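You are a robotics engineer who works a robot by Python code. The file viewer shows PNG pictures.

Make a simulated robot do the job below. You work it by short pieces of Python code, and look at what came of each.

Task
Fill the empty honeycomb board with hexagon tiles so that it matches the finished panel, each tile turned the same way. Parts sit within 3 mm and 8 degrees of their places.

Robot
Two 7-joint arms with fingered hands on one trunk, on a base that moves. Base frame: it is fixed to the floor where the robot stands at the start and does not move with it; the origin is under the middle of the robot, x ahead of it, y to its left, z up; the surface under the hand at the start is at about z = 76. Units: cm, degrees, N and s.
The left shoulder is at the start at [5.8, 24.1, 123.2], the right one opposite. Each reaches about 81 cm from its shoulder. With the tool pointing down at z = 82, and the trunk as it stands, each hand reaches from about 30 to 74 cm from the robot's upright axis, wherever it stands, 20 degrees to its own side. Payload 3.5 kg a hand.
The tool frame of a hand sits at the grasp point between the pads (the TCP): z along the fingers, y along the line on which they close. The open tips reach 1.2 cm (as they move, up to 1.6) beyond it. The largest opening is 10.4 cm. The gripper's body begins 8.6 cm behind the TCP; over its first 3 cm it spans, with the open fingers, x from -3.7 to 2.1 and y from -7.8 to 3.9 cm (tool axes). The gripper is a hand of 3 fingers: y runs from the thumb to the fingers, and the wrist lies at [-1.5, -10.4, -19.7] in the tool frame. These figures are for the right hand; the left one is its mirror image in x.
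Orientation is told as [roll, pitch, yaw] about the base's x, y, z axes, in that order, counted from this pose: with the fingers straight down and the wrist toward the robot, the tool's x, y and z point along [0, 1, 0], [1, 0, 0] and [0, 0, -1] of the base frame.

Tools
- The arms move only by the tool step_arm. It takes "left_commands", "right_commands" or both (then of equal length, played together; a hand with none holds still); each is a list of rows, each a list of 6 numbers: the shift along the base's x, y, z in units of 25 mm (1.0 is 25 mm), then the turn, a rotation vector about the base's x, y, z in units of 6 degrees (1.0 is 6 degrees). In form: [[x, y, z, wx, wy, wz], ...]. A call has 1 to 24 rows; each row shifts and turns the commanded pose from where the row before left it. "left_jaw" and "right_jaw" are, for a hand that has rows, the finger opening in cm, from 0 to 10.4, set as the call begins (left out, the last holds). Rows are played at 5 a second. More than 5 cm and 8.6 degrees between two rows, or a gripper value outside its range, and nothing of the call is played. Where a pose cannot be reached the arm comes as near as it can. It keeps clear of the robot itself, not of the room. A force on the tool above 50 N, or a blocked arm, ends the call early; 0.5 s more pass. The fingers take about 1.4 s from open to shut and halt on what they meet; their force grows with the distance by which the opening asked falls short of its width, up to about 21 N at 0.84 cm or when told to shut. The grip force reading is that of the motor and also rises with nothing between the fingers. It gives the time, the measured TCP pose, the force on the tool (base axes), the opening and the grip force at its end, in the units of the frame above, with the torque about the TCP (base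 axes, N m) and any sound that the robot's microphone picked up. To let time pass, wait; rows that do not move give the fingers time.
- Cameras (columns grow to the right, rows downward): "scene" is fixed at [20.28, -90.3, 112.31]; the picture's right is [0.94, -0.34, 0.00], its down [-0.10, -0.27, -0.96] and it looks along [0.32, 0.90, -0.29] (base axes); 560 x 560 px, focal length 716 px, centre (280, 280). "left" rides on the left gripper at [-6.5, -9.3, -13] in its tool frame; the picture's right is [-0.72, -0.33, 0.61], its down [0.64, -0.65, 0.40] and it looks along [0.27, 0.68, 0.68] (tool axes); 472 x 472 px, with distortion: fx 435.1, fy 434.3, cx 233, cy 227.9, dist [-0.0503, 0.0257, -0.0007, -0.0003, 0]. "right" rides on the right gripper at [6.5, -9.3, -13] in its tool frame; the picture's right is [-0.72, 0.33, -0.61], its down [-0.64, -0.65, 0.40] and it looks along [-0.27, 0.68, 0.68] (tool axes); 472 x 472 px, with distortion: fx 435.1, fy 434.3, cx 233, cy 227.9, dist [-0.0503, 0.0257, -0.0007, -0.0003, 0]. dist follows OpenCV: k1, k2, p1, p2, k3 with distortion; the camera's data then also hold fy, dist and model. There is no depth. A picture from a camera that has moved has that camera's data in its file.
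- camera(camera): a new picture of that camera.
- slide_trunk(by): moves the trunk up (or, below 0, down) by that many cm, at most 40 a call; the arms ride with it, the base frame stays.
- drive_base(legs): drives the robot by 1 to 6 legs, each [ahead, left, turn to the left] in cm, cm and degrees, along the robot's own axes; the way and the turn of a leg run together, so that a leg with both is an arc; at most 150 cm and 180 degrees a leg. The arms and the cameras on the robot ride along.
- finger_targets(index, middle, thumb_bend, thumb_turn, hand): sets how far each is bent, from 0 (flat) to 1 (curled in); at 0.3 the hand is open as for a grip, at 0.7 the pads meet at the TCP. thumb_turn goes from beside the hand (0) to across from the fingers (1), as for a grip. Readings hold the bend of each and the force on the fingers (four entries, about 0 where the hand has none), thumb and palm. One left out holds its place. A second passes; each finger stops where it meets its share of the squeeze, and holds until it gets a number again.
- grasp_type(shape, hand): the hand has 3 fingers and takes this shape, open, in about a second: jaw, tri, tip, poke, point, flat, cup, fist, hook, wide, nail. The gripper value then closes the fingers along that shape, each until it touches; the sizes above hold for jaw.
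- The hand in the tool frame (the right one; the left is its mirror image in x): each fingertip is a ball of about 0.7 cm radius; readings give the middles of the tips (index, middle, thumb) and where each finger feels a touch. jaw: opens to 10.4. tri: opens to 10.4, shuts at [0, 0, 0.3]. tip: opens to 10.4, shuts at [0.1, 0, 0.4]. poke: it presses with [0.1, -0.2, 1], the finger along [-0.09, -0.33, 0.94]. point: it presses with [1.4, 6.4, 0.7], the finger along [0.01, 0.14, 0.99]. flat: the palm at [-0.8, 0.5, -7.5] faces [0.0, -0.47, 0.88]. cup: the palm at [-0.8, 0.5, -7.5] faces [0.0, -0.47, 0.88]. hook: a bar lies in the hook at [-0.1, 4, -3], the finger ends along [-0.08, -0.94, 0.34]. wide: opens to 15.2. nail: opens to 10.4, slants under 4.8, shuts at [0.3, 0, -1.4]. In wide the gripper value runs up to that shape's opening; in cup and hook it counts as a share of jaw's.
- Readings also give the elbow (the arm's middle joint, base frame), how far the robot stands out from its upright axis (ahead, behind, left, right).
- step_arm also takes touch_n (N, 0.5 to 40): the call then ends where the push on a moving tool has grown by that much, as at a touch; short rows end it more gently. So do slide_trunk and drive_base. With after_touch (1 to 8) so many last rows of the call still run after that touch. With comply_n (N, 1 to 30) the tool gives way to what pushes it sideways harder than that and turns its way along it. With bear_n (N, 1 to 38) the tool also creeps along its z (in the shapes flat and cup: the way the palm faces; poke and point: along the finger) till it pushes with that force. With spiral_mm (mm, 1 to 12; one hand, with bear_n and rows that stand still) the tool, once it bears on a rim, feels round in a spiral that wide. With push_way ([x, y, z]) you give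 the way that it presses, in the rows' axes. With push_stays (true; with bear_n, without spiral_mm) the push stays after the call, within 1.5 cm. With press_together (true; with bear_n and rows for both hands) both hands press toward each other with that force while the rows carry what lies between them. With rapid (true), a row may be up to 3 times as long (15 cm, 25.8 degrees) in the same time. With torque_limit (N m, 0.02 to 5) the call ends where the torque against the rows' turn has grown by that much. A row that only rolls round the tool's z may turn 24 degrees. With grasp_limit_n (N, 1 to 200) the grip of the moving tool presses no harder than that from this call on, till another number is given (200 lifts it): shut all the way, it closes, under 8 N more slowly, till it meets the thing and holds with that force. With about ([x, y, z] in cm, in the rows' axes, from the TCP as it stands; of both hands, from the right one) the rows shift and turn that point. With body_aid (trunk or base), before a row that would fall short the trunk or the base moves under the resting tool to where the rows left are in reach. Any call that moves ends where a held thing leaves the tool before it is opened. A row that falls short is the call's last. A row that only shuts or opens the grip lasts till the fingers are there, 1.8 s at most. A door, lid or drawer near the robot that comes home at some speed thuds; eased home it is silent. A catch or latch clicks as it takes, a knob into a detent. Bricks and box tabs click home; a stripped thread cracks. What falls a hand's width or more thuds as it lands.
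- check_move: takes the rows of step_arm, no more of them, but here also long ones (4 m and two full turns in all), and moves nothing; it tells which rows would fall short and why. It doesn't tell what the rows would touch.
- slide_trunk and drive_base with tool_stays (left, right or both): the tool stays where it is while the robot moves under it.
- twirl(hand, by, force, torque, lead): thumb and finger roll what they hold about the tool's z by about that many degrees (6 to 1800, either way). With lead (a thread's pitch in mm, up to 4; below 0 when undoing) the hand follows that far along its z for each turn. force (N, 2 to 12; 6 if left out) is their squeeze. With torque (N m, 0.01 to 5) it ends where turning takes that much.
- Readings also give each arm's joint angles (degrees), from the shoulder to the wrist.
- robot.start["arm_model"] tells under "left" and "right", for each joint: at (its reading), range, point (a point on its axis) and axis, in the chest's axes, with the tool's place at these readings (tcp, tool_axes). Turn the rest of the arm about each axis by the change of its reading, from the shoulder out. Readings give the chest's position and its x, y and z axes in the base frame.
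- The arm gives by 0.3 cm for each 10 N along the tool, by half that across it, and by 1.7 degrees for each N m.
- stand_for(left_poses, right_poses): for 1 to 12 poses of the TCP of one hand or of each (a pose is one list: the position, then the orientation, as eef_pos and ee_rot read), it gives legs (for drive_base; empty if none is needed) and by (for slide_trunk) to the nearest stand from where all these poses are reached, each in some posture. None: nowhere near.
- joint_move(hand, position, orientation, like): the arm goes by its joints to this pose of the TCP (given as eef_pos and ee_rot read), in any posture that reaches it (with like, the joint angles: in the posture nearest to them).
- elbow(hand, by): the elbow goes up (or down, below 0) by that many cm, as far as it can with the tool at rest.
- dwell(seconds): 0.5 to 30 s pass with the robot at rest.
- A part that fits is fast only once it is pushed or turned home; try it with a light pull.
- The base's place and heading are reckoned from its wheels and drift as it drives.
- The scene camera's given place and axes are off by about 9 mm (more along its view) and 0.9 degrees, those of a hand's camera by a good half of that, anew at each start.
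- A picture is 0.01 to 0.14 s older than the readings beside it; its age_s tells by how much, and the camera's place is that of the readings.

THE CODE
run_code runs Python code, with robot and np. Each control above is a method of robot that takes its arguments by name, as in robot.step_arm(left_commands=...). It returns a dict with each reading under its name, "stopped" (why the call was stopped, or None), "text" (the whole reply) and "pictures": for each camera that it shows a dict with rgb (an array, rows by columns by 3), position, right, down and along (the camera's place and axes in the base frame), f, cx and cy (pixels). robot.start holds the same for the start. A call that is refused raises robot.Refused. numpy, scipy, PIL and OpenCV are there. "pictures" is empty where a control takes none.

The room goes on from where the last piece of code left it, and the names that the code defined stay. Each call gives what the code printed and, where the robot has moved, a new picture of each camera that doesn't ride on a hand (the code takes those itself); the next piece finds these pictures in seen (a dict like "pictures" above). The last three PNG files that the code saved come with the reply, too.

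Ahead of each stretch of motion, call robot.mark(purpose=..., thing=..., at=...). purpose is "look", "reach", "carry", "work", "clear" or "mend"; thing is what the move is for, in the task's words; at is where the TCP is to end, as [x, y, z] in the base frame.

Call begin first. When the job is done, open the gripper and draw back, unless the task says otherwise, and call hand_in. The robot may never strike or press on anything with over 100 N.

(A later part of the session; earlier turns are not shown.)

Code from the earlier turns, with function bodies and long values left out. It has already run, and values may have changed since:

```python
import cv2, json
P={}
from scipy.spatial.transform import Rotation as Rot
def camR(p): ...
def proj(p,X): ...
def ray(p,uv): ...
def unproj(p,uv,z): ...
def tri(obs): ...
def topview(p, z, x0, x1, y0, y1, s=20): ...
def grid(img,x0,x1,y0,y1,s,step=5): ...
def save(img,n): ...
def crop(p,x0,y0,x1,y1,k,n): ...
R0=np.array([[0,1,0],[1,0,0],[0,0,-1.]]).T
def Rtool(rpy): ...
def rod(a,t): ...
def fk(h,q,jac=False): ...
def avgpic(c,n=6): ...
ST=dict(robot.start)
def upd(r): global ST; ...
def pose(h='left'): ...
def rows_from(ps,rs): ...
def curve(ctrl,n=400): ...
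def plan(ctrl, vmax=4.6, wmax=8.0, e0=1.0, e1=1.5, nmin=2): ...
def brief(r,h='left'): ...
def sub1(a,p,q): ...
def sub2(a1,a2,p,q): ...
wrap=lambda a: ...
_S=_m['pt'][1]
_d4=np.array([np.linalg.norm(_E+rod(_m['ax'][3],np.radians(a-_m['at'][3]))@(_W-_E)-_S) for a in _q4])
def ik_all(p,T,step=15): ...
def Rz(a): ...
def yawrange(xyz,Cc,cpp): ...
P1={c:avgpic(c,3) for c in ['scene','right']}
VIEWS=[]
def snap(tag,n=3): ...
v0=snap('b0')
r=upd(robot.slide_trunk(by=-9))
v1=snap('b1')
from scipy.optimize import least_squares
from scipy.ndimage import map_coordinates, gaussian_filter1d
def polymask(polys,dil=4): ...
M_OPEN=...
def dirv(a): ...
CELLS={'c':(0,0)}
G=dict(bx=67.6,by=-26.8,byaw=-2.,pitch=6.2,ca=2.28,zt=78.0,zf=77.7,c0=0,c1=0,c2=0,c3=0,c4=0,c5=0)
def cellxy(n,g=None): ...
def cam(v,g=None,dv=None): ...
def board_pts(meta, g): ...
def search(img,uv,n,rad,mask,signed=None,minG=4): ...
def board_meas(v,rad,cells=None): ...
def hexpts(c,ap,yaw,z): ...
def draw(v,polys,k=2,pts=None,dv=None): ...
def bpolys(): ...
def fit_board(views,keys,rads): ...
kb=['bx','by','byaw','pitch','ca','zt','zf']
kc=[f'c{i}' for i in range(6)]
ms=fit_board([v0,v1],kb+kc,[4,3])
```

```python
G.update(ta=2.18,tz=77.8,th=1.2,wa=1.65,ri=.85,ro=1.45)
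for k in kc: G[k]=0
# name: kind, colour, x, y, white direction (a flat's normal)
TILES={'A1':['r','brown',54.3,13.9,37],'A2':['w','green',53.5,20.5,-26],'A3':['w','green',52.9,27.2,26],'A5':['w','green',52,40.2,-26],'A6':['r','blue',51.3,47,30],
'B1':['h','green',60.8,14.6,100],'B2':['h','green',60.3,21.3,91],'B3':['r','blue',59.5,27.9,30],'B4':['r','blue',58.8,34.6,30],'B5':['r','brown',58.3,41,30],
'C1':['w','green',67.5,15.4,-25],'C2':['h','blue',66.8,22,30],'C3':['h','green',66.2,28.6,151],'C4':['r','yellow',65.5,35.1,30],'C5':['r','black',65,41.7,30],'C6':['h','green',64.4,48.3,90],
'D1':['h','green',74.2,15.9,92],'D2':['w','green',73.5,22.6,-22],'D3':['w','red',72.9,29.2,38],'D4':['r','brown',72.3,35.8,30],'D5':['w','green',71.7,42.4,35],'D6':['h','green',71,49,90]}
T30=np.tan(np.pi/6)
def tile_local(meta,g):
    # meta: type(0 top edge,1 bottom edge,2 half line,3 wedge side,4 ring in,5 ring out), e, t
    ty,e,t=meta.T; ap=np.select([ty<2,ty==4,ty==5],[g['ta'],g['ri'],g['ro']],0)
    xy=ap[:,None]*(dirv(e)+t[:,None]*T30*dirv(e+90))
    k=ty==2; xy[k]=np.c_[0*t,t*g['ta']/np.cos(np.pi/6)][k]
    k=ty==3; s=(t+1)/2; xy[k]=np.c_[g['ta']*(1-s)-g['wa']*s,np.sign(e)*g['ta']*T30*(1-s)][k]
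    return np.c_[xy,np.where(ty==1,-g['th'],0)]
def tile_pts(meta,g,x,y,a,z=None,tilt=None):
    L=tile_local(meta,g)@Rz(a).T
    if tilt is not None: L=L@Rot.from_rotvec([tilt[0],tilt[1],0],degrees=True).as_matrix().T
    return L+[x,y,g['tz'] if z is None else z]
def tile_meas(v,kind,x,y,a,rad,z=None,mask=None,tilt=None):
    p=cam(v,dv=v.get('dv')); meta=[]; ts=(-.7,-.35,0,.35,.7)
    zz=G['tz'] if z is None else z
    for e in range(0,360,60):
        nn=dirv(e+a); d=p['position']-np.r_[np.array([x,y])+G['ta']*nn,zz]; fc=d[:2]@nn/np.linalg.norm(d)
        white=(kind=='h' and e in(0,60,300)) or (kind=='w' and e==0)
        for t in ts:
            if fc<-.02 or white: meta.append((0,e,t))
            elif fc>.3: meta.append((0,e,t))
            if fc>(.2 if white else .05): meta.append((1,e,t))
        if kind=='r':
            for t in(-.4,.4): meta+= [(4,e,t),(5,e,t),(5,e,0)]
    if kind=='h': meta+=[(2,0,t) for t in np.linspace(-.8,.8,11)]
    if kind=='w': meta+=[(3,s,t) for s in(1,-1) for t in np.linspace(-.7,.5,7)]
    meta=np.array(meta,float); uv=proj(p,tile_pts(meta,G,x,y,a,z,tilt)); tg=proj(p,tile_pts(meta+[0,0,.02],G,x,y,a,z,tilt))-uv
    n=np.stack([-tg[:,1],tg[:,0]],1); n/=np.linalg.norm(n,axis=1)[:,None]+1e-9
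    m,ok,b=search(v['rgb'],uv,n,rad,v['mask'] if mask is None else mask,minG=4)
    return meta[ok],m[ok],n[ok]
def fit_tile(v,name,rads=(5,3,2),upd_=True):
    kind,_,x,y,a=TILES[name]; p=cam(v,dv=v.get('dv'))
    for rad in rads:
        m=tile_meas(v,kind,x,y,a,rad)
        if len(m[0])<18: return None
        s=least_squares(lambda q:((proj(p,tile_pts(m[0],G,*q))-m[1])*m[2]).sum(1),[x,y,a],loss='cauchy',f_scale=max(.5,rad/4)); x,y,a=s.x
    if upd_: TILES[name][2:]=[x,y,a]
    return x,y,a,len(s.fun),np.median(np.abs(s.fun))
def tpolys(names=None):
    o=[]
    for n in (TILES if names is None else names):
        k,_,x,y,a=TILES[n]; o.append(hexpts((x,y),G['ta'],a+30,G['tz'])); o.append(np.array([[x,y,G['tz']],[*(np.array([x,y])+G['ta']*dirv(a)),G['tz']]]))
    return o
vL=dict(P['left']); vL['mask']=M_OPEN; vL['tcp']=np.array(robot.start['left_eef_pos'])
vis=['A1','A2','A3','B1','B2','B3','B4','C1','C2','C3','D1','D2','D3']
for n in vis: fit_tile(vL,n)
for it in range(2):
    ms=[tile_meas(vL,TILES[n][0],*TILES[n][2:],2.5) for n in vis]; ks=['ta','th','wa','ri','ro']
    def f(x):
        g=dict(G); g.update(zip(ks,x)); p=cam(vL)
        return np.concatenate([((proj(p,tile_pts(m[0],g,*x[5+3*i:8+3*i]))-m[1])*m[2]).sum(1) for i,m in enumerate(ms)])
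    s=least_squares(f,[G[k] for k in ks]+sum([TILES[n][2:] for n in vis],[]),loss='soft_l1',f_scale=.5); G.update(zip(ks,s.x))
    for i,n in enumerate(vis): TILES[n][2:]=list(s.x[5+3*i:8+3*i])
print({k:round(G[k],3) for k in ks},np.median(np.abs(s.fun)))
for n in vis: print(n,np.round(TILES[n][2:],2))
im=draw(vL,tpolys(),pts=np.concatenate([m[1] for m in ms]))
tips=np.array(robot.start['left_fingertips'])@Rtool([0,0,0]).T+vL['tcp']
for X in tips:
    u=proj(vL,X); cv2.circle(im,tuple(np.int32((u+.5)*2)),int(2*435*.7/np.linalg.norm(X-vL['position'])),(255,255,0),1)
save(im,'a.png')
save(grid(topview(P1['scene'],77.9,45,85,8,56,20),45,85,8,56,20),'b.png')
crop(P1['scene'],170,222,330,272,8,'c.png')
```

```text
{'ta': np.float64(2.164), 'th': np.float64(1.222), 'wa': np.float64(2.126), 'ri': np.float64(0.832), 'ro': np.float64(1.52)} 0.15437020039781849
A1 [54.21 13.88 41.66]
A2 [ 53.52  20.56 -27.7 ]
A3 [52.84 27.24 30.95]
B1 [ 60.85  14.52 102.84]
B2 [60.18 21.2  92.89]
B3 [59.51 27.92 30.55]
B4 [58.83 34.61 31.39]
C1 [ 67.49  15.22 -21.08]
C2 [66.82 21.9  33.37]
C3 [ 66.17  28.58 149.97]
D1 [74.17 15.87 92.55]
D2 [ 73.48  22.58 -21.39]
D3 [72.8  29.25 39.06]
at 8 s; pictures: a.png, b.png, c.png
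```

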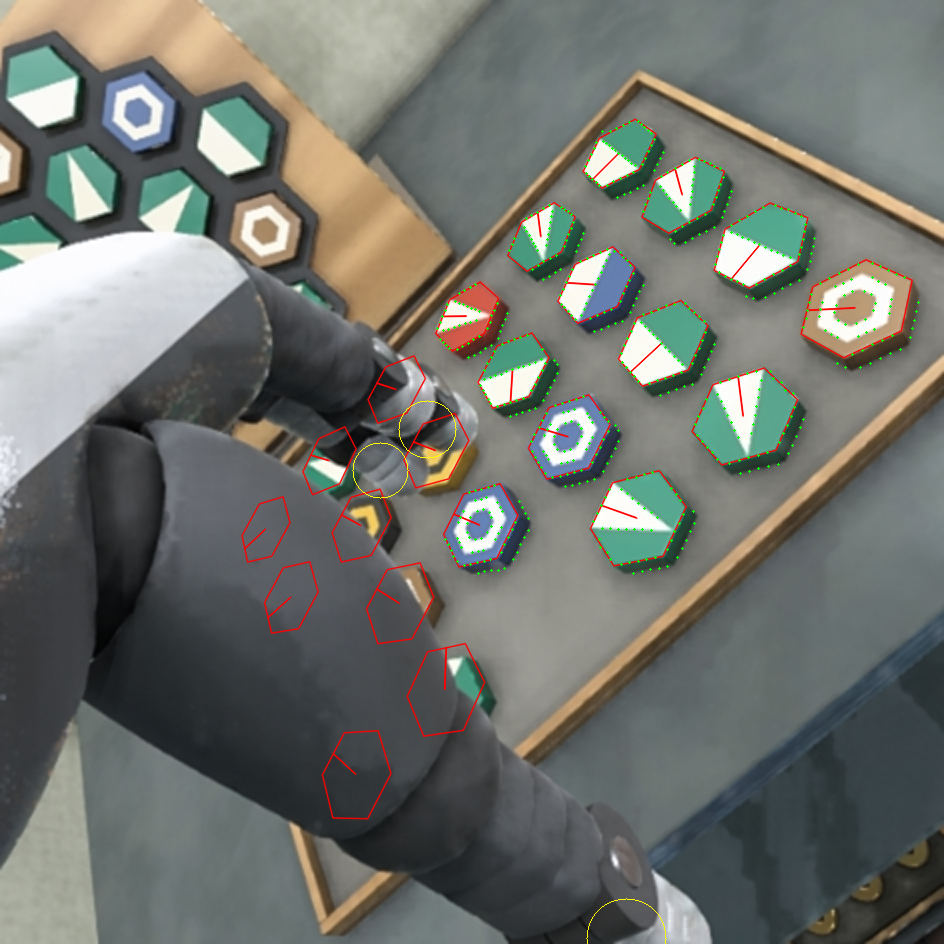

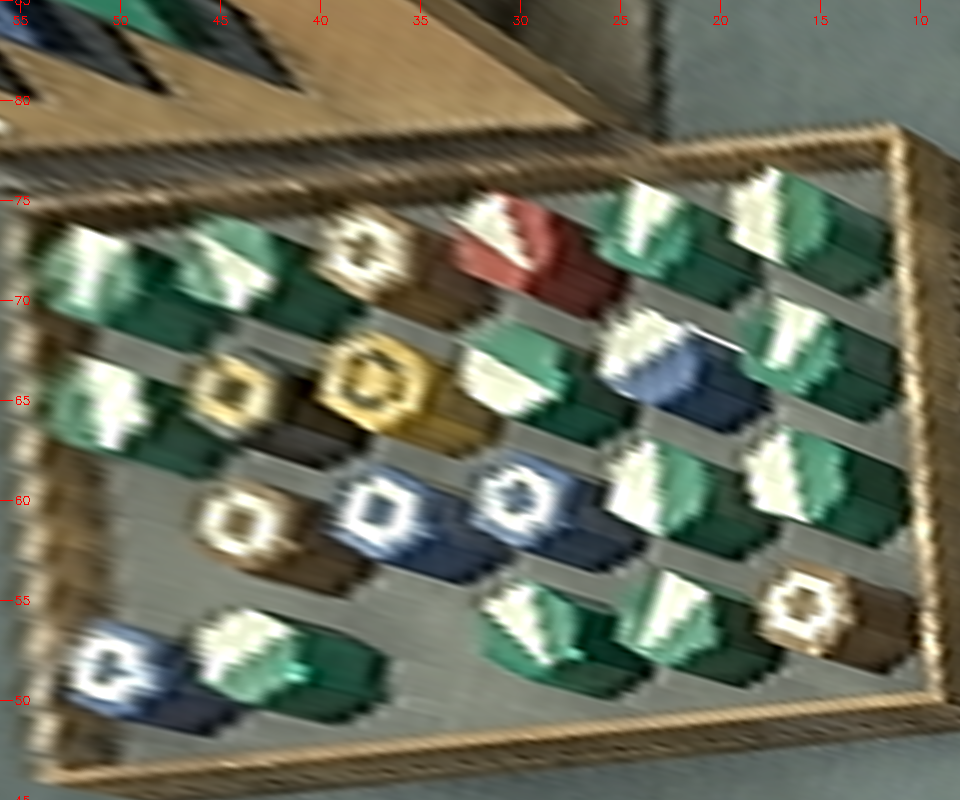

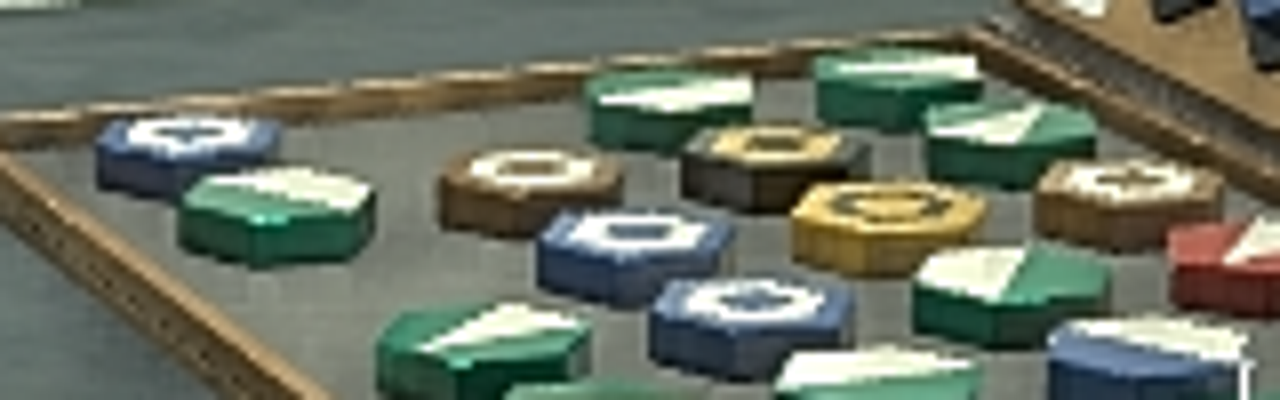

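```python
TILES['A5'][0]='h'; TILES['A5'][2:]=[52.15,41.3,32]; TILES['C6'][2:]=[64.1,48.65,-85]; TILES['D6'][0]='w'; TILES['D6'][2:]=[70.8,49.3,-22]; TILES['D5'][2:]=[71.45,42.6,212]
TILES['A5'][2:]=[51.5,40.6,32]; TILES['A6'][2:]=[50.8,47.3,32]; TILES['B5'][2:]=[58.15,41.3,32]; TILES['C4'][2:]=[65.5,35.25,32]; TILES['C5'][2:]=[64.8,41.95,32]; TILES['D4'][2:]=[72.1,35.9,32]
G.update(bx=66.7,by=-26.1,zt=78.1,zf=77.8,wa=1.9)
def chest(): return np.array(ST['chest axes']).T,np.array(ST['chest position'])
Cc,cpp=chest(); SH=Cc@_S+cpp
from functools import lru_cache
@lru_cache(None)
def posecost(x,y,z,yaw):
    worst=0
    for dz in(0,3.5):
        o,d=ik_all(Cc.T@(np.array([x,y,z+dz])-cpp),Cc.T@Rtool([0,0,yaw]),12)
        best=99
        for mg,q,e in o:
            ez=(Cc@e+cpp)[2]
            if q[2]>5 or ez<98: continue
            c=max(0,25-mg)/10+max(0,d-55)**2/4+max(0,abs(q[5])-90)/15
            best=min(best,c)
        worst=max(worst,best)
    return worst
def radial(xy): return np.degrees(np.arctan2(xy[1]-SH[1],xy[0]-SH[0]))
WANT={'c':('r','yellow')}
for a in range(30,360,60): WANT[f'w{a}']=('w','green'); WANT[f'h{a}']=('h','green')
for a in range(0,360,60): WANT[f'r{a}']=('r','brown' if a%120==0 else 'blue')
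def pick_opts(t):
    k,c,x,y,a=TILES[t]; o={}
    for y1 in np.arange(-6,7)*60+a:
        if -95<y1<160 and -125<y1-radial((x,y))<95: o[round(y1,1)]=posecost(round(x),round(y),78.3,int(round(y1)))
    return o
def place_opts(n):
    c=cellxy(n); o={}
    for y2 in np.arange(-3,3)*60+30+G['byaw']:
        if -135<y2-radial(c)<95: o[round(y2,1)]=posecost(round(c[0]),round(c[1]),79.7,int(round(y2)))
    return o
USE=[t for t in TILES if t not in('C2','C5','D3')]
for t in USE: print(t,TILES[t][:2],{int(k):round(v,1) for k,v in pick_opts(t).items()})
for n in CELLS: print(n,cellxy(n).round(1),{int(k):round(v,1) for k,v in place_opts(n).items()})
```

```text
A1 ['r', 'brown'] {-78: np.float64(1.7), -18: np.float64(2.3), 41: 99, 101: np.float64(2.1)}
A2 ['w', 'green'] {-27: 99, 32: 99, 92: np.float64(2.0)}
A3 ['w', 'green'] {-29: np.float64(2.2), 31: np.float64(1.7), 91: np.float64(1.6)}
A5 ['h', 'green'] {-28: np.float64(0.4), 32: 0, 92: 0, 152: 0}
A6 ['r', 'blue'] {-28: np.float64(1.2), 32: 0, 92: 0, 152: 0}
B1 ['h', 'green'] {-77: np.float64(1.2), -17: np.float64(1.2), 42: np.float64(2.2), 102: np.float64(3.1)}
B2 ['h', 'green'] {-87: np.float64(1.6), -27: np.float64(2.0), 32: np.float64(1.8), 92: np.float64(1.1)}
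B3 ['r', 'blue'] {-29: np.float64(1.1), 30: np.float64(0.7), 90: np.float64(0.2)}
B4 ['r', 'blue'] {-28: np.float64(0.4), 31: 0, 91: np.float64(0.3)}
B5 ['r', 'brown'] {-28: 0, 32: 0, 92: np.float64(0.1)}
C1 ['w', 'green'] {-81: np.float64(0.8), -21: np.float64(0.1), 38: np.float64(1.1), 98: np.float64(1.7)}
C3 ['h', 'green'] {-30: 0, 30: np.float64(0.4), 90: 0}
C4 ['r', 'yellow'] {-28: 0, 32: np.float64(0.0), 92: 0}
C6 ['h', 'green'] {-25: 99, 35: 0, 95: 0}
D1 ['h', 'green'] {-87: np.float64(1.2), -27: 0, 32: 0, 92: np.float64(0.1)}
D2 ['w', 'green'] {-81: np.float64(0.6), -21: 0, 38: 0, 98: 0}
D4 ['r', 'brown'] {-28: 0, 32: 0, 92: 0}
D5 ['w', 'green'] {-28: 99, 32: 0, 92: 0}
D6 ['w', 'green'] {-22: 99, 38: 0, 98: np.float64(0.2)}
c [ 66.7 -26.1] {-152: 0, -92: 0, -32: 0, 27: np.float64(0.6)}
w30 [ 72.2 -23.2] {-152: np.float64(0.3), -92: 0, -32: 0, 27: 0}
h30 [ 77.8 -20.3] {-152: 99, -92: 0, -32: 0, 27: 0}
w90 [ 67.  -19.9] {-152: 0, -92: 0, -32: np.float64(0.4), 27: np.float64(0.6)}
h90 [ 67.2 -13.6] {-152: 0, -92: 0, -32: np.float64(1.0), 27: np.float64(0.7)}
w150 [ 61.4 -22.8] {-152: 0, -92: 0, -32: np.float64(1.1), 27: np.float64(1.0)}
h150 [ 56.2 -19.4] {-152: 0, -92: np.float64(1.1), -32: np.float64(2.4), 27: np.float64(2.5)}
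w210 [ 61.2 -29. ] {-152: 0, -92: 0, -32: np.float64(0.2), 27: np.float64(0.7)}
h210 [ 55.6 -31.9] {-152: 0, -92: 0, -32: np.float64(0.3), 27: np.float64(1.2)}
w270 [ 66.4 -32.3] {-152: np.float64(0.0), -92: 0, -32: 0, 27: np.float64(0.4)}
h270 [ 66.2 -38.6] {-152: 99, -92: 0, -32: 0, 27: 0}
w330 [ 72.  -29.4] {-152: 99, -92: 0, -32: 0, 27: 0}
h330 [ 77.2 -32.8] {-152: 99, -92: 0, -32: 0, 27: 0}
r0 [ 77.5 -26.5] {-152: 99, -92: 0, -32: 0, 27: 0}
r60 [ 72.5 -17. ] {-152: 0, -92: 0, -32: 0, 27: np.float64(0.1)}
r120 [ 61.7 -16.5] {-152: 0, -92: 0, -32: np.float64(1.7), 27: np.float64(1.0)}
r180 [ 55.9 -25.7] {-152: 0, -92: np.float64(0.4), -32: np.float64(1.4), 27: np.float64(1.8)}
r240 [ 60.9 -35.2] {-152: 0, -92: 0, -32: 0, 27: np.float64(0.6)}
r300 [ 71.7 -35.7] {-152: 99, -92: 0, -32: 0, 27: 0}
at 8 s; pictures: none, as the robot has not moved
```

```python
robot.mark(purpose='reach',thing='yellow hexagon tile (elbow raised clear of the tray)',at=[63,33,86])
r=upd(robot.elbow(hand='left',by=18)); brief(r); print(r['chest position'])
v2=snap('b2'); v2['mask']=M_OPEN
p,o=pose()
rows,q=plan([np.r_[p,o],[68,-4,89,0,0,-25],[66,16,89,0,0,10],[62,29,87,0,0,28]])
print(len(rows),robot.check_move(left_commands=rows)['text'])
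```

```text
t 9.6 stop None pos [56.7, -17.46, 87.07] rot [-0.1, 4.2, -42.9] F [1.4, 1.0, -0.5] w 10.35 gf 0.1 elb [57.8, 16.78, 108.03] q [56.4, 75.3, -60.5, 144.0, 42.6, -77.5, 69.2]
[14.25, -14.63, 114.57]
13 every row is in reach
left fingertips at the last pose, as now bent (base frame): [[67.4, 31.1, 86.7], [66.7, 32.7, 86.6], [56.8, 26.2, 86.8]]
at 10 s; pictures: scene
```

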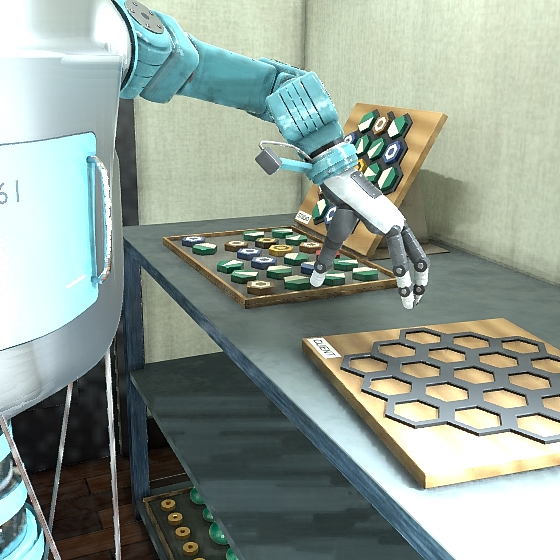

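```python
robot.mark(purpose='reach',thing='yellow hexagon tile',at=[65.5,35.2,78.5])
r=upd(robot.step_arm(left_commands=rows,left_jaw=6.0)); brief(r); print(r['chest position'],r['left_fingertips'])
v3=snap('t0'); v3['mask']=M_OPEN
im=draw(v3,tpolys())
def drawtips(im,v,k=2):
    p=cam(v)
    for X in v['tips']@Rtool(v['rpy']).T+v['tcp']:
        u=proj(p,X); cv2.circle(im,tuple(np.int32((u+.5)*k)),int(k*435*.7/np.linalg.norm(X-p['position'])),(255,255,0),1)
    return im
save(drawtips(im,v3),'a.png')
```

```text
t 12.6 stop None pos [61.98, 29.04, 87.04] rot [0.1, 0.2, 27.9] F [0.5, 0.2, 0.4] w 6.06 gf 0.0 elb [32.87, 29.12, 126.58] q [63.6, 142.1, -104.5, 124.6, 36.1, -30.3, 96.8]
[14.15, -14.67, 114.57] [[-0.57, 3.7, 0.39], [1.05, 3.67, 0.39], [-0.01, -3.81, 0.34]]
at 13 s; pictures: scene, a.png
```

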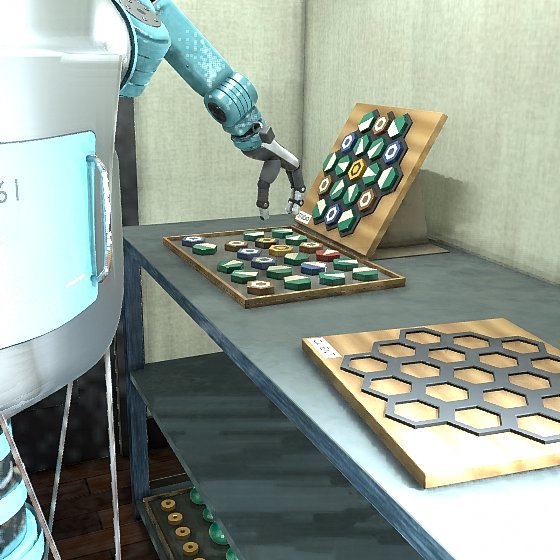

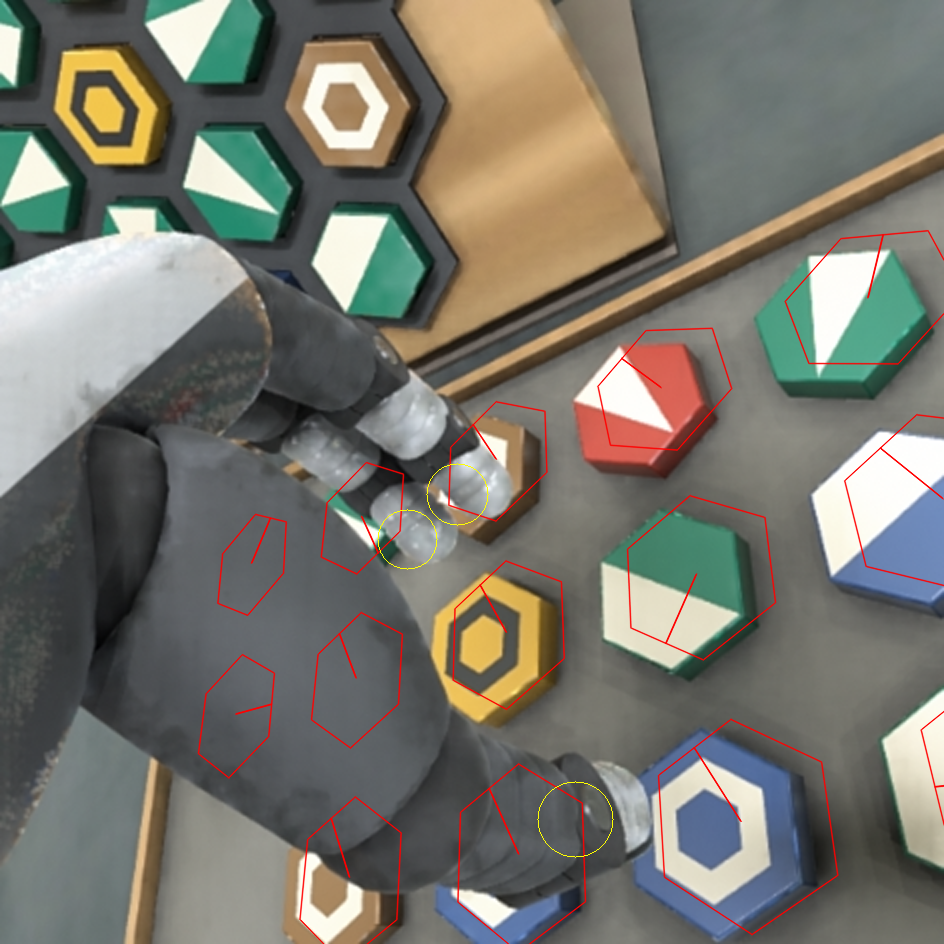

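```python
def zoom(v,x0,y0,x1,y1,k,step=10):
    im=cv2.resize(v['rgb'][y0:y1,x0:x1],None,fx=k,fy=k,interpolation=cv2.INTER_CUBIC)
    for x in range((x0//step+1)*step,x1,step): c=int((x-x0+.5)*k); cv2.line(im,(c,0),(c,8),(255,0,0),1); cv2.putText(im,str(x),(c-12,20),0,.35,(255,0,0),1)
    for y in range((y0//step+1)*step,y1,step): c=int((y-y0+.5)*k); cv2.line(im,(0,c),(8,c),(255,0,0),1); cv2.putText(im,str(y),(10,c+4),0,.35,(255,0,0),1)
    return im
save(zoom(v3,160,190,280,300,8),'a.png'); save(zoom(v3,230,350,350,460,8),'b.png')
crop(seen['scene'],240,150,330,240,10,'c.png')
```

```text
at 13 s; pictures: a.png, b.png, c.png
```

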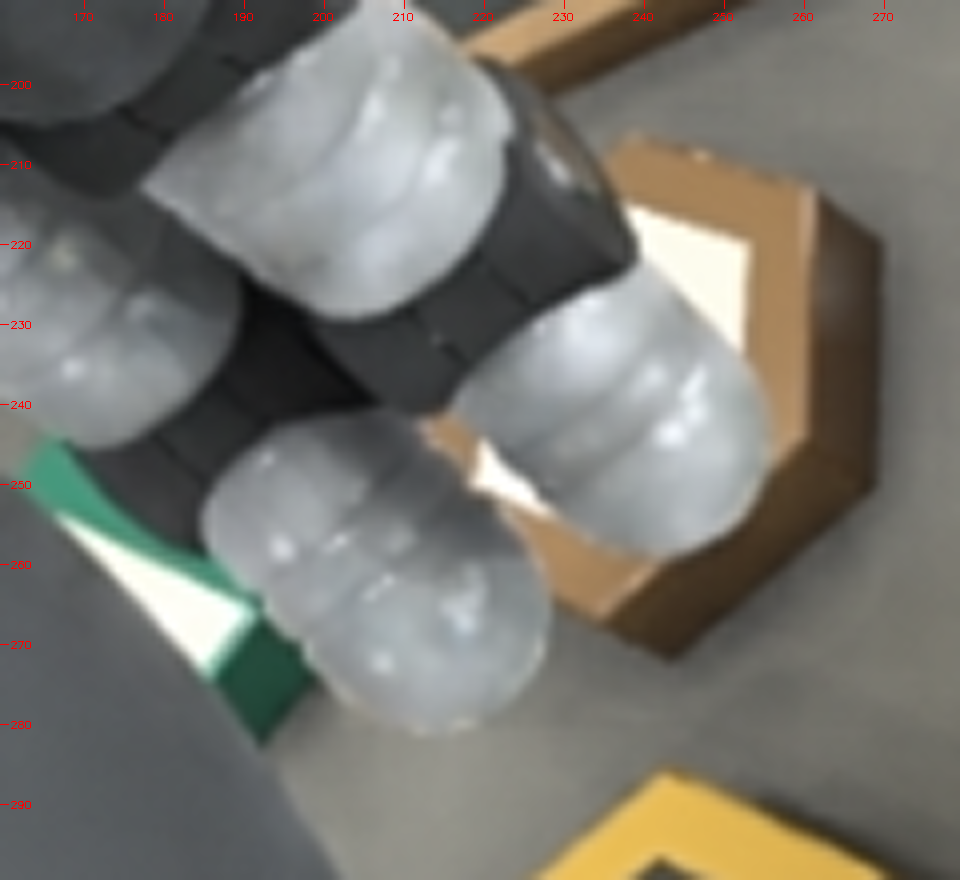

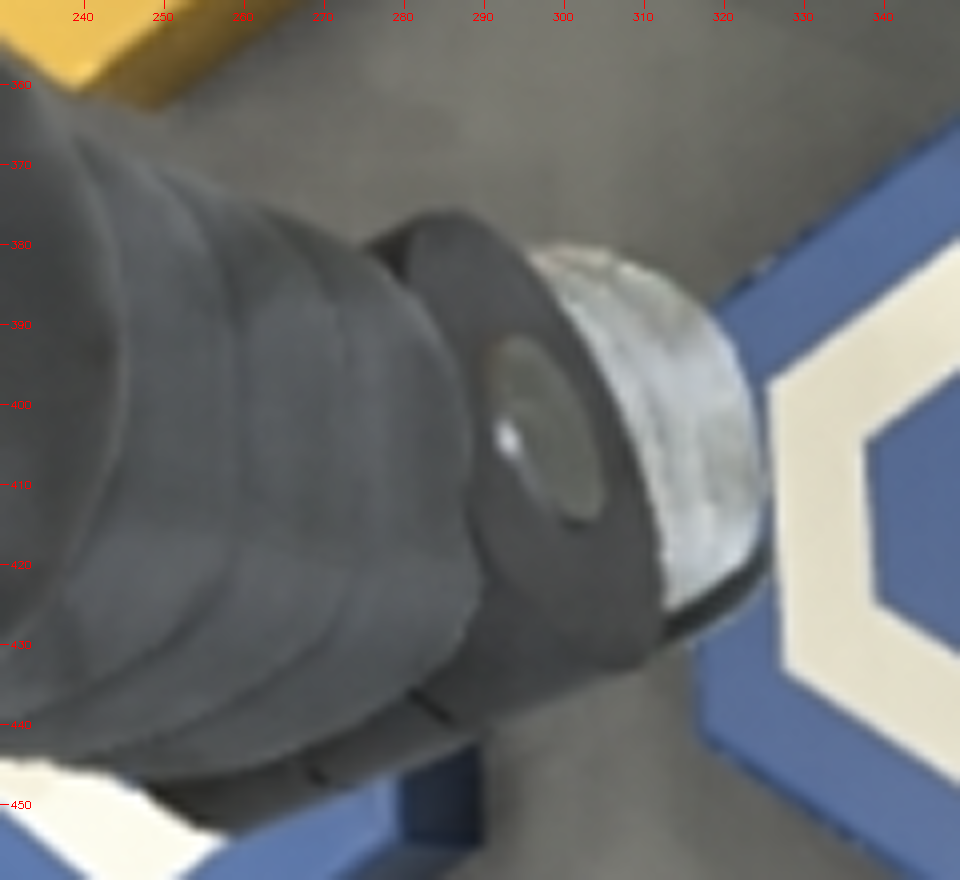

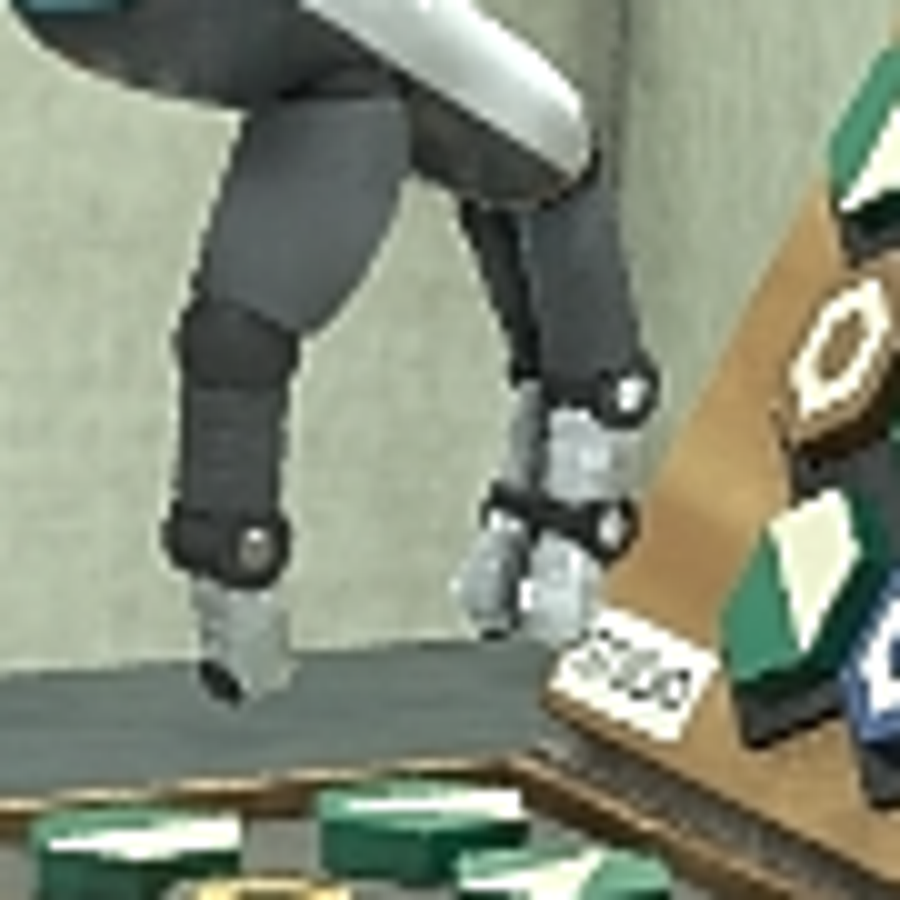

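```python
M_60=polymask([[(0,268),(100,238),(200,228),(250,262),(370,322),(415,370),(460,400),(480,445),(515,480),(508,512),(480,522),(458,515),(455,555),(425,565),(395,550),(335,492),(290,460),(240,440),(310,482),(400,580),(455,708),(545,755),(590,752),(640,770),(655,820),(645,855),(570,880),(515,902),(440,888),(370,888),(300,850),(80,710),(0,870)]])
v3['mask']=M_60
TIPOBS=[(v3,0,(240.7,244),1.),(v3,1,(213.8,266.3),1.),(v3,2,(305,401),3.)]
vL['tag']='L'; vL['free']=True
GK=kb+kc+['ta','th','wa','ri','ro','tz']
def bundle(bviews,tviews,rad=3,iters=6,fixed=(),extra=None,verbose=True):
    X={k:float(G[k]) for k in GK}; blocks=[]
    def dvk(v): return [f"{v['tag']}_{i}" for i in range(6)]
    for v in bviews+tviews:
        for k,val in zip(dvk(v),v.get('dv',np.zeros(6))): X[k]=float(val)
        sg=np.array([.5,.5,.05,.1,.1,.5] if v.get('free') else [.04,.04,.04,.1,.1,.1])
        blocks.append((dvk(v),lambda X,v=v,sg=sg:np.array([X[k] for k in dvk(v)])/sg,False,'dv'))
    def camv(v,X): return cam(v,X,np.array([X[k] for k in dvk(v)]))
    SIG=1.0
    for v in bviews:
        m=board_meas(v,rad); v['bm']=m
        if len(m[0]): blocks.append((kb+kc+dvk(v),lambda X,v=v,m=m:((proj(camv(v,X),board_pts(m[0],X))-m[1])*m[2]).sum(1)/SIG,True,v['tag']))
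    for v in tviews:
        v['tm']=[]
        for n in v['tiles']:
            m=tile_meas(v,TILES[n][0],*TILES[n][2:],rad)
            if len(m[0])<12: continue
            v['tm'].append(m[1]); tk=[n+s for s in 'xya']; X.update(zip(tk,map(float,TILES[n][2:])))
            blocks.append((['ta','th','wa','ri','ro','tz']+kc+dvk(v)+tk,lambda X,v=v,m=m,tk=tk:((proj(camv(v,X),tile_pts(m[0],X,*[X[k] for k in tk]))-m[1])*m[2]).sum(1)/SIG,True,v['tag']))
    for v,i,uv,sg in TIPOBS:
        blocks.append((kc,lambda X,v=v,i=i,uv=uv,sg=sg:(proj(cam(v,X),v['tips'][i]@Rtool(v['rpy']).T+v['tcp'])-uv)/(sg*1.5),False,'tip'))
    blocks.append((kc,lambda X:np.array([X[k] for k in kc])/.35,False,'pri'))
    for b in (extra or []): blocks.append(b)
    keys=[k for k in X if k not in fixed]; ix={k:i for i,k in enumerate(keys)}
    for it in range(iters):
        A=np.eye(len(keys))*1e-4; b=np.zeros(len(keys)); res={}
        for ks,f,rob,tag in blocks:
            r0=f(X); ks=[k for k in ks if k in ix]; J=np.zeros((len(r0),len(ks)))
            for j,k in enumerate(ks):
                X[k]+=1e-4; J[:,j]=(f(X)-r0)/1e-4; X[k]-=1e-4
            w=1/(1+(r0/.8)**2) if rob else np.ones(len(r0)); ii=[ix[k] for k in ks]
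            A[np.ix_(ii,ii)]+=J.T@(J*w[:,None]); b[ii]+=J.T@(w*r0); res.setdefault(tag,[]).extend(r0)
        d=-np.linalg.solve(A,b)
        for k in keys: X[k]+=d[ix[k]]
    G.update({k:X[k] for k in GK}); sd=np.sqrt(np.diag(np.linalg.inv(A)))
    for v in bviews+tviews: v['dv']=np.array([X[k] for k in dvk(v)])
    for n in TILES:
        if n+'x' in X: TILES[n][2:]=[X[n+s] for s in 'xya']
    if verbose:
        print(' '.join(f"{k}={G[k]:.3f}({sd[ix[k]] if k in ix else 0:.3f})" for k in GK))
        print({t:(len(r),round(float(np.median(np.abs(r))),2)) for t,r in res.items()}); print('tips',np.round(res['tip'],1))
        for v in bviews+tviews: print(v['tag'],v['dv'].round(2),end='; ')
        print()
# start values from hand-picked centres
obs={'C4':(241,323),'C3':(335,295),'D3':(319,201),'D2':(420,156),'B3':(354.5,415)}
def f(x):
    g=dict(G); g.update(zip(kc,x[:6])); tz=x[6]; out=[x[:6]/.35,x[7:9]/.3,[(tz-77.6)/.5]]
    for v,i,uv,sg in TIPOBS: out.append((proj(cam(v,g),v['tips'][i]@Rtool(v['rpy']).T+v['tcp'])-uv)/sg)
    for n,uv in obs.items():
        if n=='C4': continue
        u0=proj(vL,[*TILES[n][2:4],77.8]); X=unproj(cam(vL,g),u0,tz)[0]+[x[7],x[8],0]; out.append((proj(cam(v3,g),X)-uv)/2)
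    return np.concatenate(out)
s=least_squares(f,[0,0,0,0,0,0,77.8,0,0]); print(s.x.round(2),s.fun.round(1))
G.update(zip(kc,s.x[:6])); G['tz']=s.x[6]; vL['dv']=np.r_[s.x[7:9],0,0,0,0]
for n in TILES:
    u0=proj(vL,[*TILES[n][2:4],77.8]); TILES[n][2:4]=list(unproj(cam(vL,dv=vL['dv']),u0,G['tz'])[0][:2])
vL['tiles']=vis; v3['tiles']=['C4','C3','D3','D2','B3','C2','D4']
fit_tile(v3,'C4',(8,4,2)); fit_tile(v3,'D4',(5,3))
fit_board([v0,v1,v2],kb,[10,6,4])
bundle([v0,v1,v2],[vL,v3],4,verbose=False); bundle([v0,v1,v2],[vL,v3],2.5)
save(drawtips(draw(v3,tpolys(),pts=np.concatenate(v3['tm']),dv=v3['dv']),v3),'a.png')
```

```text
[-4.900e-01  2.000e-02 -1.400e-01  3.300e-01  9.000e-02 -2.000e-02
  7.831e+01 -2.300e-01  5.900e-01] [-1.4  0.  -0.4  0.9  0.3 -0.1 -0.8  2.   1.4 -0.7 -0.4  0.9 -0.1 -1.
  1.   0.1 -0.9  0.  -0.4  0.1  0.5  0.4  0.4]
{'bx': 67.508, 'by': -25.856, 'byaw': -1.704, 'pitch': 6.262, 'ca': 2.282, 'zt': 77.889, 'zf': 77.6} 1249 0.45
bx=67.169(0.227) by=-25.784(0.104) byaw=-1.625(0.322) pitch=6.198(0.037) ca=2.254(0.015) zt=78.276(0.261) zf=78.009(0.263) c0=-0.558(0.060) c1=0.068(0.083) c2=-0.219(0.251) c3=0.144(0.196) c4=-0.102(0.134) c5=0.133(0.231) ta=2.161(0.021) th=1.225(0.020) wa=2.096(0.071) ri=0.843(0.013) ro=1.507(0.016) tz=78.172(0.292)
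{'dv': (30, 0.46), 'b0': (510, 0.09), 'b1': (365, 0.08), 'b2': (365, 0.07), 'L': (710, 0.15), 't0': (309, 0.24), 'tip': (6, 0.51), 'pri': (6, 0.4)}
tips [-0.5 -0.2  0.6 -0.  -0.7  0.5]
b0 [ 0.03  0.07 -0.    0.09 -0.02  0.05]; b1 [-0.   -0.04  0.02 -0.09 -0.07  0.  ]; b2 [-0.02 -0.04 -0.02 -0.05  0.06 -0.05]; L [-0.23  0.61 -0.01  0.01  0.04  0.47]; t0 [ 0.   -0.    0.   -0.04  0.02 -0.01];
at 13 s; pictures: a.png
```

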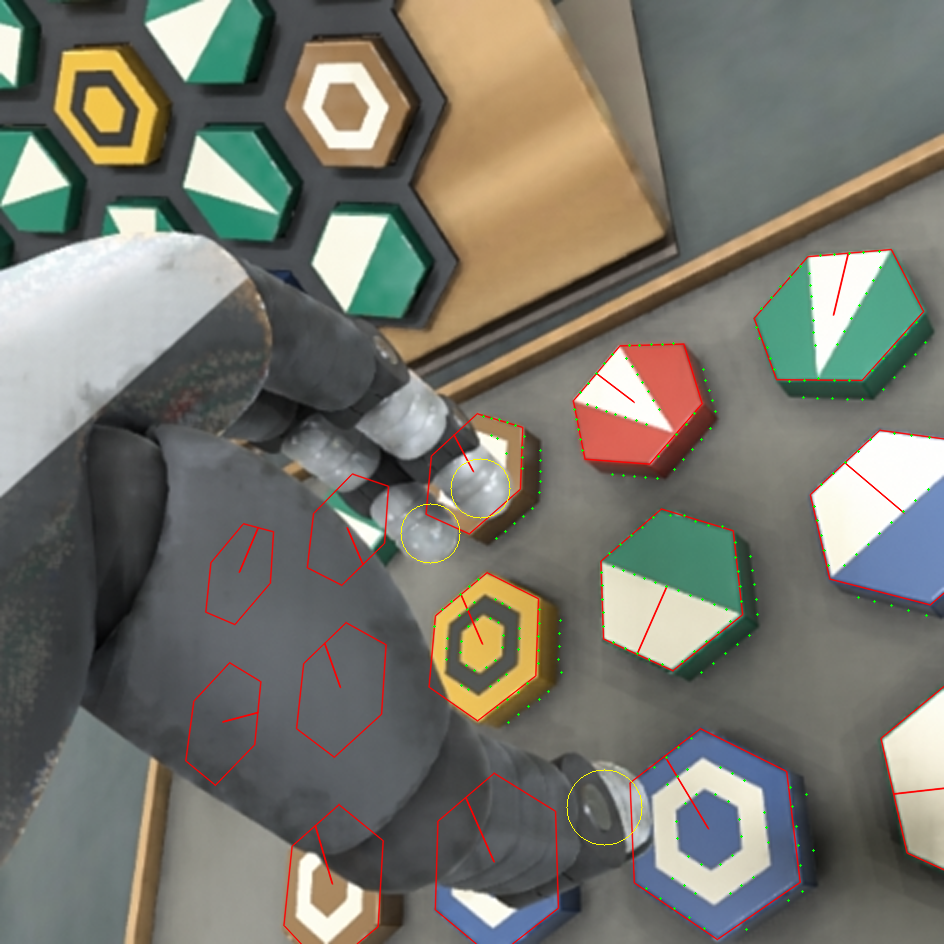

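```python
GOFF=np.array([0.15,-0.05])   # tile centre in tool x,y
def tcp_for(xy,yaw,off=None):
    off=GOFF if off is None else off
    return np.array(xy)-(Rtool([0,0,yaw])@np.r_[off[:2],0])[:2]
def go(ctrl,jaw=None,check=True,**kw):
    p,o=pose(); pk={k:kw.pop(k) for k in('vmax','wmax','e0','e1','nmin') if k in kw}
    rows,q=plan([np.r_[p,o]]+[list(c) for c in ctrl],**pk)
    if check:
        t=robot.check_move(left_commands=rows[:24])['text']
        if not t.startswith('every row'): raise RuntimeError(t)
    if jaw is not None: kw['left_jaw']=jaw
    for i in range(0,len(rows),24): r=upd(robot.step_arm(left_commands=rows[i:i+24],**kw))
    return r
t='C4'; x,y,a=TILES[t][2:]; print(x,y,a)
c=tcp_for((x,y),a)
r=go([[*c,83,0,0,a],[*c,80.4,0,0,a]],vmax=3); brief(r)
v4=snap('t1'); v4['mask']=M_60; v4['tiles']=['C4','C3','D3','D4','D2']
print(TILES[t],fit_tile(v4,t,upd_=False))
bundle([v0,v1,v2],[vL,v3,v4],4,verbose=False); bundle([v0,v1,v2],[vL,v3,v4],2.5); print(TILES[t])
save(drawtips(draw(v4,tpolys(),pts=np.concatenate(v4['tm']),dv=v4['dv']),v4),'a.png')
```

```text
64.99386531015655 36.50959977418444 28.247361732425563
t 14.3 stop None pos [65.22, 36.29, 80.29] rot [0.0, -0.2, 28.3] F [0.1, -0.2, 0.1] w 6.06 gf 0.0 elb [36.81, 30.86, 120.89] q [73.7, 130.7, -118.4, 101.6, 32.2, -19.6, 95.5]
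['r', 'yellow', np.float64(64.99386531015655), np.float64(36.50959977418444), np.float64(28.247361732425563)] (np.float64(64.79757438263651), np.float64(36.47358476007314), np.float64(28.055983785900633), 63, np.float64(0.2918817960172784))
bx=67.235(0.225) by=-25.723(0.099) byaw=-1.198(0.268) pitch=6.198(0.037) ca=2.254(0.015) zt=78.251(0.261) zf=77.982(0.263) c0=-0.528(0.057) c1=-0.025(0.074) c2=-0.182(0.249) c3=0.430(0.160) c4=0.016(0.115) c5=0.434(0.195) ta=2.151(0.011) th=1.213(0.015) wa=2.052(0.055) ri=0.841(0.009) ro=1.491(0.010) tz=78.301(0.209)
{'dv': (36, 0.51), 'b0': (510, 0.09), 'b1': (365, 0.08), 'b2': (365, 0.07), 'L': (710, 0.16), 't0': (309, 0.25), 't1': (204, 0.33), 'tip': (6, 0.49), 'pri': (6, 0.87)}
tips [-0.4 -0.2  0.6 -0.2 -0.9  0.7]
b0 [ 0.03  0.07 -0.    0.09 -0.05  0.05]; b1 [-0.   -0.04  0.02 -0.11 -0.1   0.  ]; b2 [-0.03 -0.04 -0.02 -0.06  0.03 -0.05]; L [-0.11  0.41 -0.01  0.01  0.06  0.51]; t0 [-0.06 -0.01 -0.01 -0.05  0.06  0.03]; t1 [ 0.06  0.    0.02 -0.05  0.01 -0.  ]; 
['r', 'yellow', np.float64(64.82894825493845), np.float64(36.38752769977488), np.float64(28.74721523888217)]
at 14 s; pictures: scene, a.png
```

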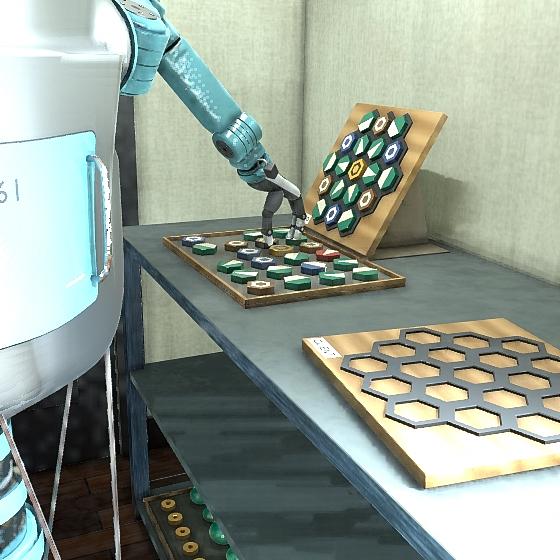

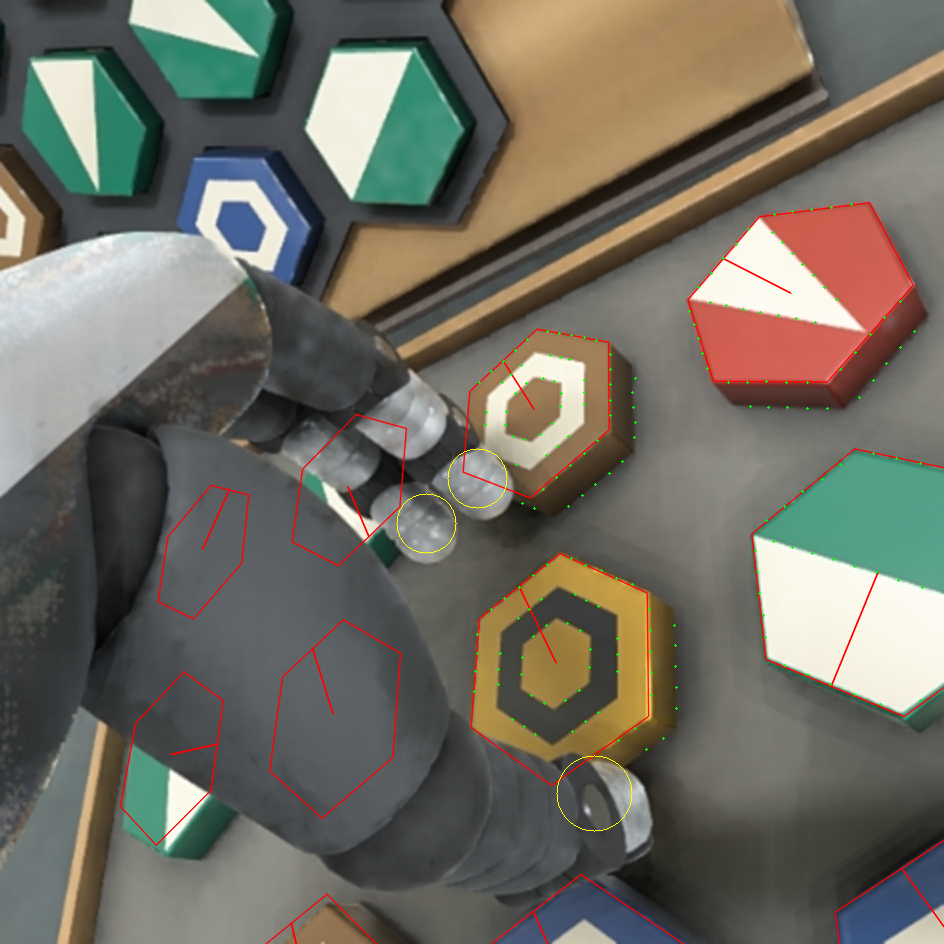

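```python
r=robot.camera(camera='left'); print({k:v for k,v in r.items() if k!='pictures'})
for v in [v0,v1,v2,v3,v4]:
    T=Rtool(v['rpy']); print(v['tag'],(T.T@(v['position']-v['tcp'])).round(3),(camR(v)@T).round(4).ravel(),v['tips'].ravel())
p=r['pictures']['left']; print(p['position'],v4['position'],c)
```

```text
{'stopped': None, 'text': 'taken', 'taken': ''}
b0 [ -6.634  -9.379 -12.924] [-0.7189 -0.3266  0.6136  0.6415 -0.6516  0.4048  0.2676  0.6847  0.6779] [-0.6   5.76  0.34  1.06  5.92  0.44 -0.05 -5.92  0.23]
b1 [ -6.428  -9.359 -12.897] [-0.7186 -0.3293  0.6126  0.6419 -0.6529  0.4021  0.2676  0.6821  0.6805] [-0.6   5.76  0.34  1.06  5.92  0.44 -0.05 -5.92  0.23]
b2 [ -6.473  -9.35  -12.879] [-0.7181 -0.325   0.6153  0.6411 -0.6529  0.4034  0.2706  0.6842  0.6772] [-0.6   5.76  0.34  1.06  5.92  0.44 -0.05 -5.92  0.23]
t0 [ -6.431  -9.12  -12.989] [-0.7194 -0.3269  0.6128  0.6413 -0.6514  0.4055  0.2666  0.6847  0.6783] [-0.57  3.7   0.39  1.05  3.67  0.39 -0.01 -3.81  0.34]
t1 [ -6.415  -9.451 -12.933] [-0.7199 -0.3243  0.6136  0.6406 -0.6507  0.4077  0.2671  0.6866  0.6762] [-0.57  3.7   0.39  1.05  3.67  0.39 -0.01 -3.81  0.34]
[59.9  26.14 93.19] [59.9  26.14 93.19] [65.1089028  36.40112685]
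at 14 s; pictures: none, as the robot has not moved
```

```python
MT=np.array([-6.5,-9.3,-13.]); MR=np.mean([camR(v)@Rtool(v['rpy']) for v in [v0,v1,v2,v3,v4]],0); u_,_,vt_=np.linalg.svd(MR); MR=u_@vt_
def normalize(v):
    if 'T' in v: return v
    T1=Rtool(v['rpy']); T2=camR(v).T@MR; T=Rot.from_matrix([T1,T2]).mean().as_matrix()
    v['raw']=(v['tcp'].copy(),v['position']-T2@MT)
    v['tcp']=(v['raw'][0]+v['raw'][1])/2; v['T']=T; v['rpy']=Rot.from_matrix(T@R0.T).as_euler('xyz',degrees=True)
    R=MR@T.T; v.update(position=v['tcp']+T@MT,right=R[0],down=R[1],along=R[2]); return v
vL['rpy']=np.zeros(3)
for v in [vL,v0,v1,v2,v3,v4]: normalize(v)
_snap=snap
def snap(tag,mask=None,n=3):
    v=normalize(_snap(tag,n)); v['mask']=mask; return v
def truepose(v):
    dv=v.get('dv',np.zeros(6)); T=Rot.from_rotvec(dv[3:],degrees=True).as_matrix()@v['T']
    return v['tcp']+dv[:3],Rot.from_matrix(T@R0.T).as_euler('xyz',degrees=True)
import inspect
bundle([v0,v1,v2],[vL,v3,v4],4,verbose=False); bundle([v0,v1,v2],[vL,v3,v4],2.5); print(TILES[t],truepose(v4))
```

```text
bx=67.304(0.226) by=-25.861(0.100) byaw=-1.432(0.267) pitch=6.190(0.037) ca=2.251(0.015) zt=78.387(0.261) zf=78.120(0.263) c0=-0.634(0.057) c1=-0.070(0.074) c2=-0.136(0.251) c3=0.285(0.160) c4=-0.075(0.114) c5=0.266(0.194) ta=2.161(0.011) th=1.218(0.015) wa=2.061(0.055) ri=0.844(0.009) ro=1.498(0.010) tz=78.275(0.210)
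{'dv': (36, 0.22), 'b0': (510, 0.08), 'b1': (365, 0.08), 'b2': (365, 0.07), 'L': (710, 0.16), 't0': (314, 0.24), 't1': (202, 0.29), 'tip': (6, 0.49), 'pri': (6, 0.57)}
tips [-0.5 -0.1  0.6 -0.1 -0.9  0.5]
b0 [-0.    0.03 -0.    0.02 -0.02  0.02]; b1 [ 0.   -0.01  0.01 -0.04 -0.05 -0.01]; b2 [ 0.   -0.02 -0.01 -0.04 -0.02 -0.01]; L [-0.27  0.54 -0.01  0.01  0.07  0.54]; t0 [-0.02  0.    0.01 -0.02  0.02  0.01]; t1 [ 0.02 -0.01 -0.   -0.05  0.   -0.01]; 
['r', 'yellow', np.float64(64.97435750531012), np.float64(36.50149301648729), np.float64(28.4259852392192)] (array([65.17457042, 36.28722345, 80.26374369]), array([-0.08499388, -0.26334241, 28.29915047]))
at 14 s; pictures: none, as the robot has not moved
```

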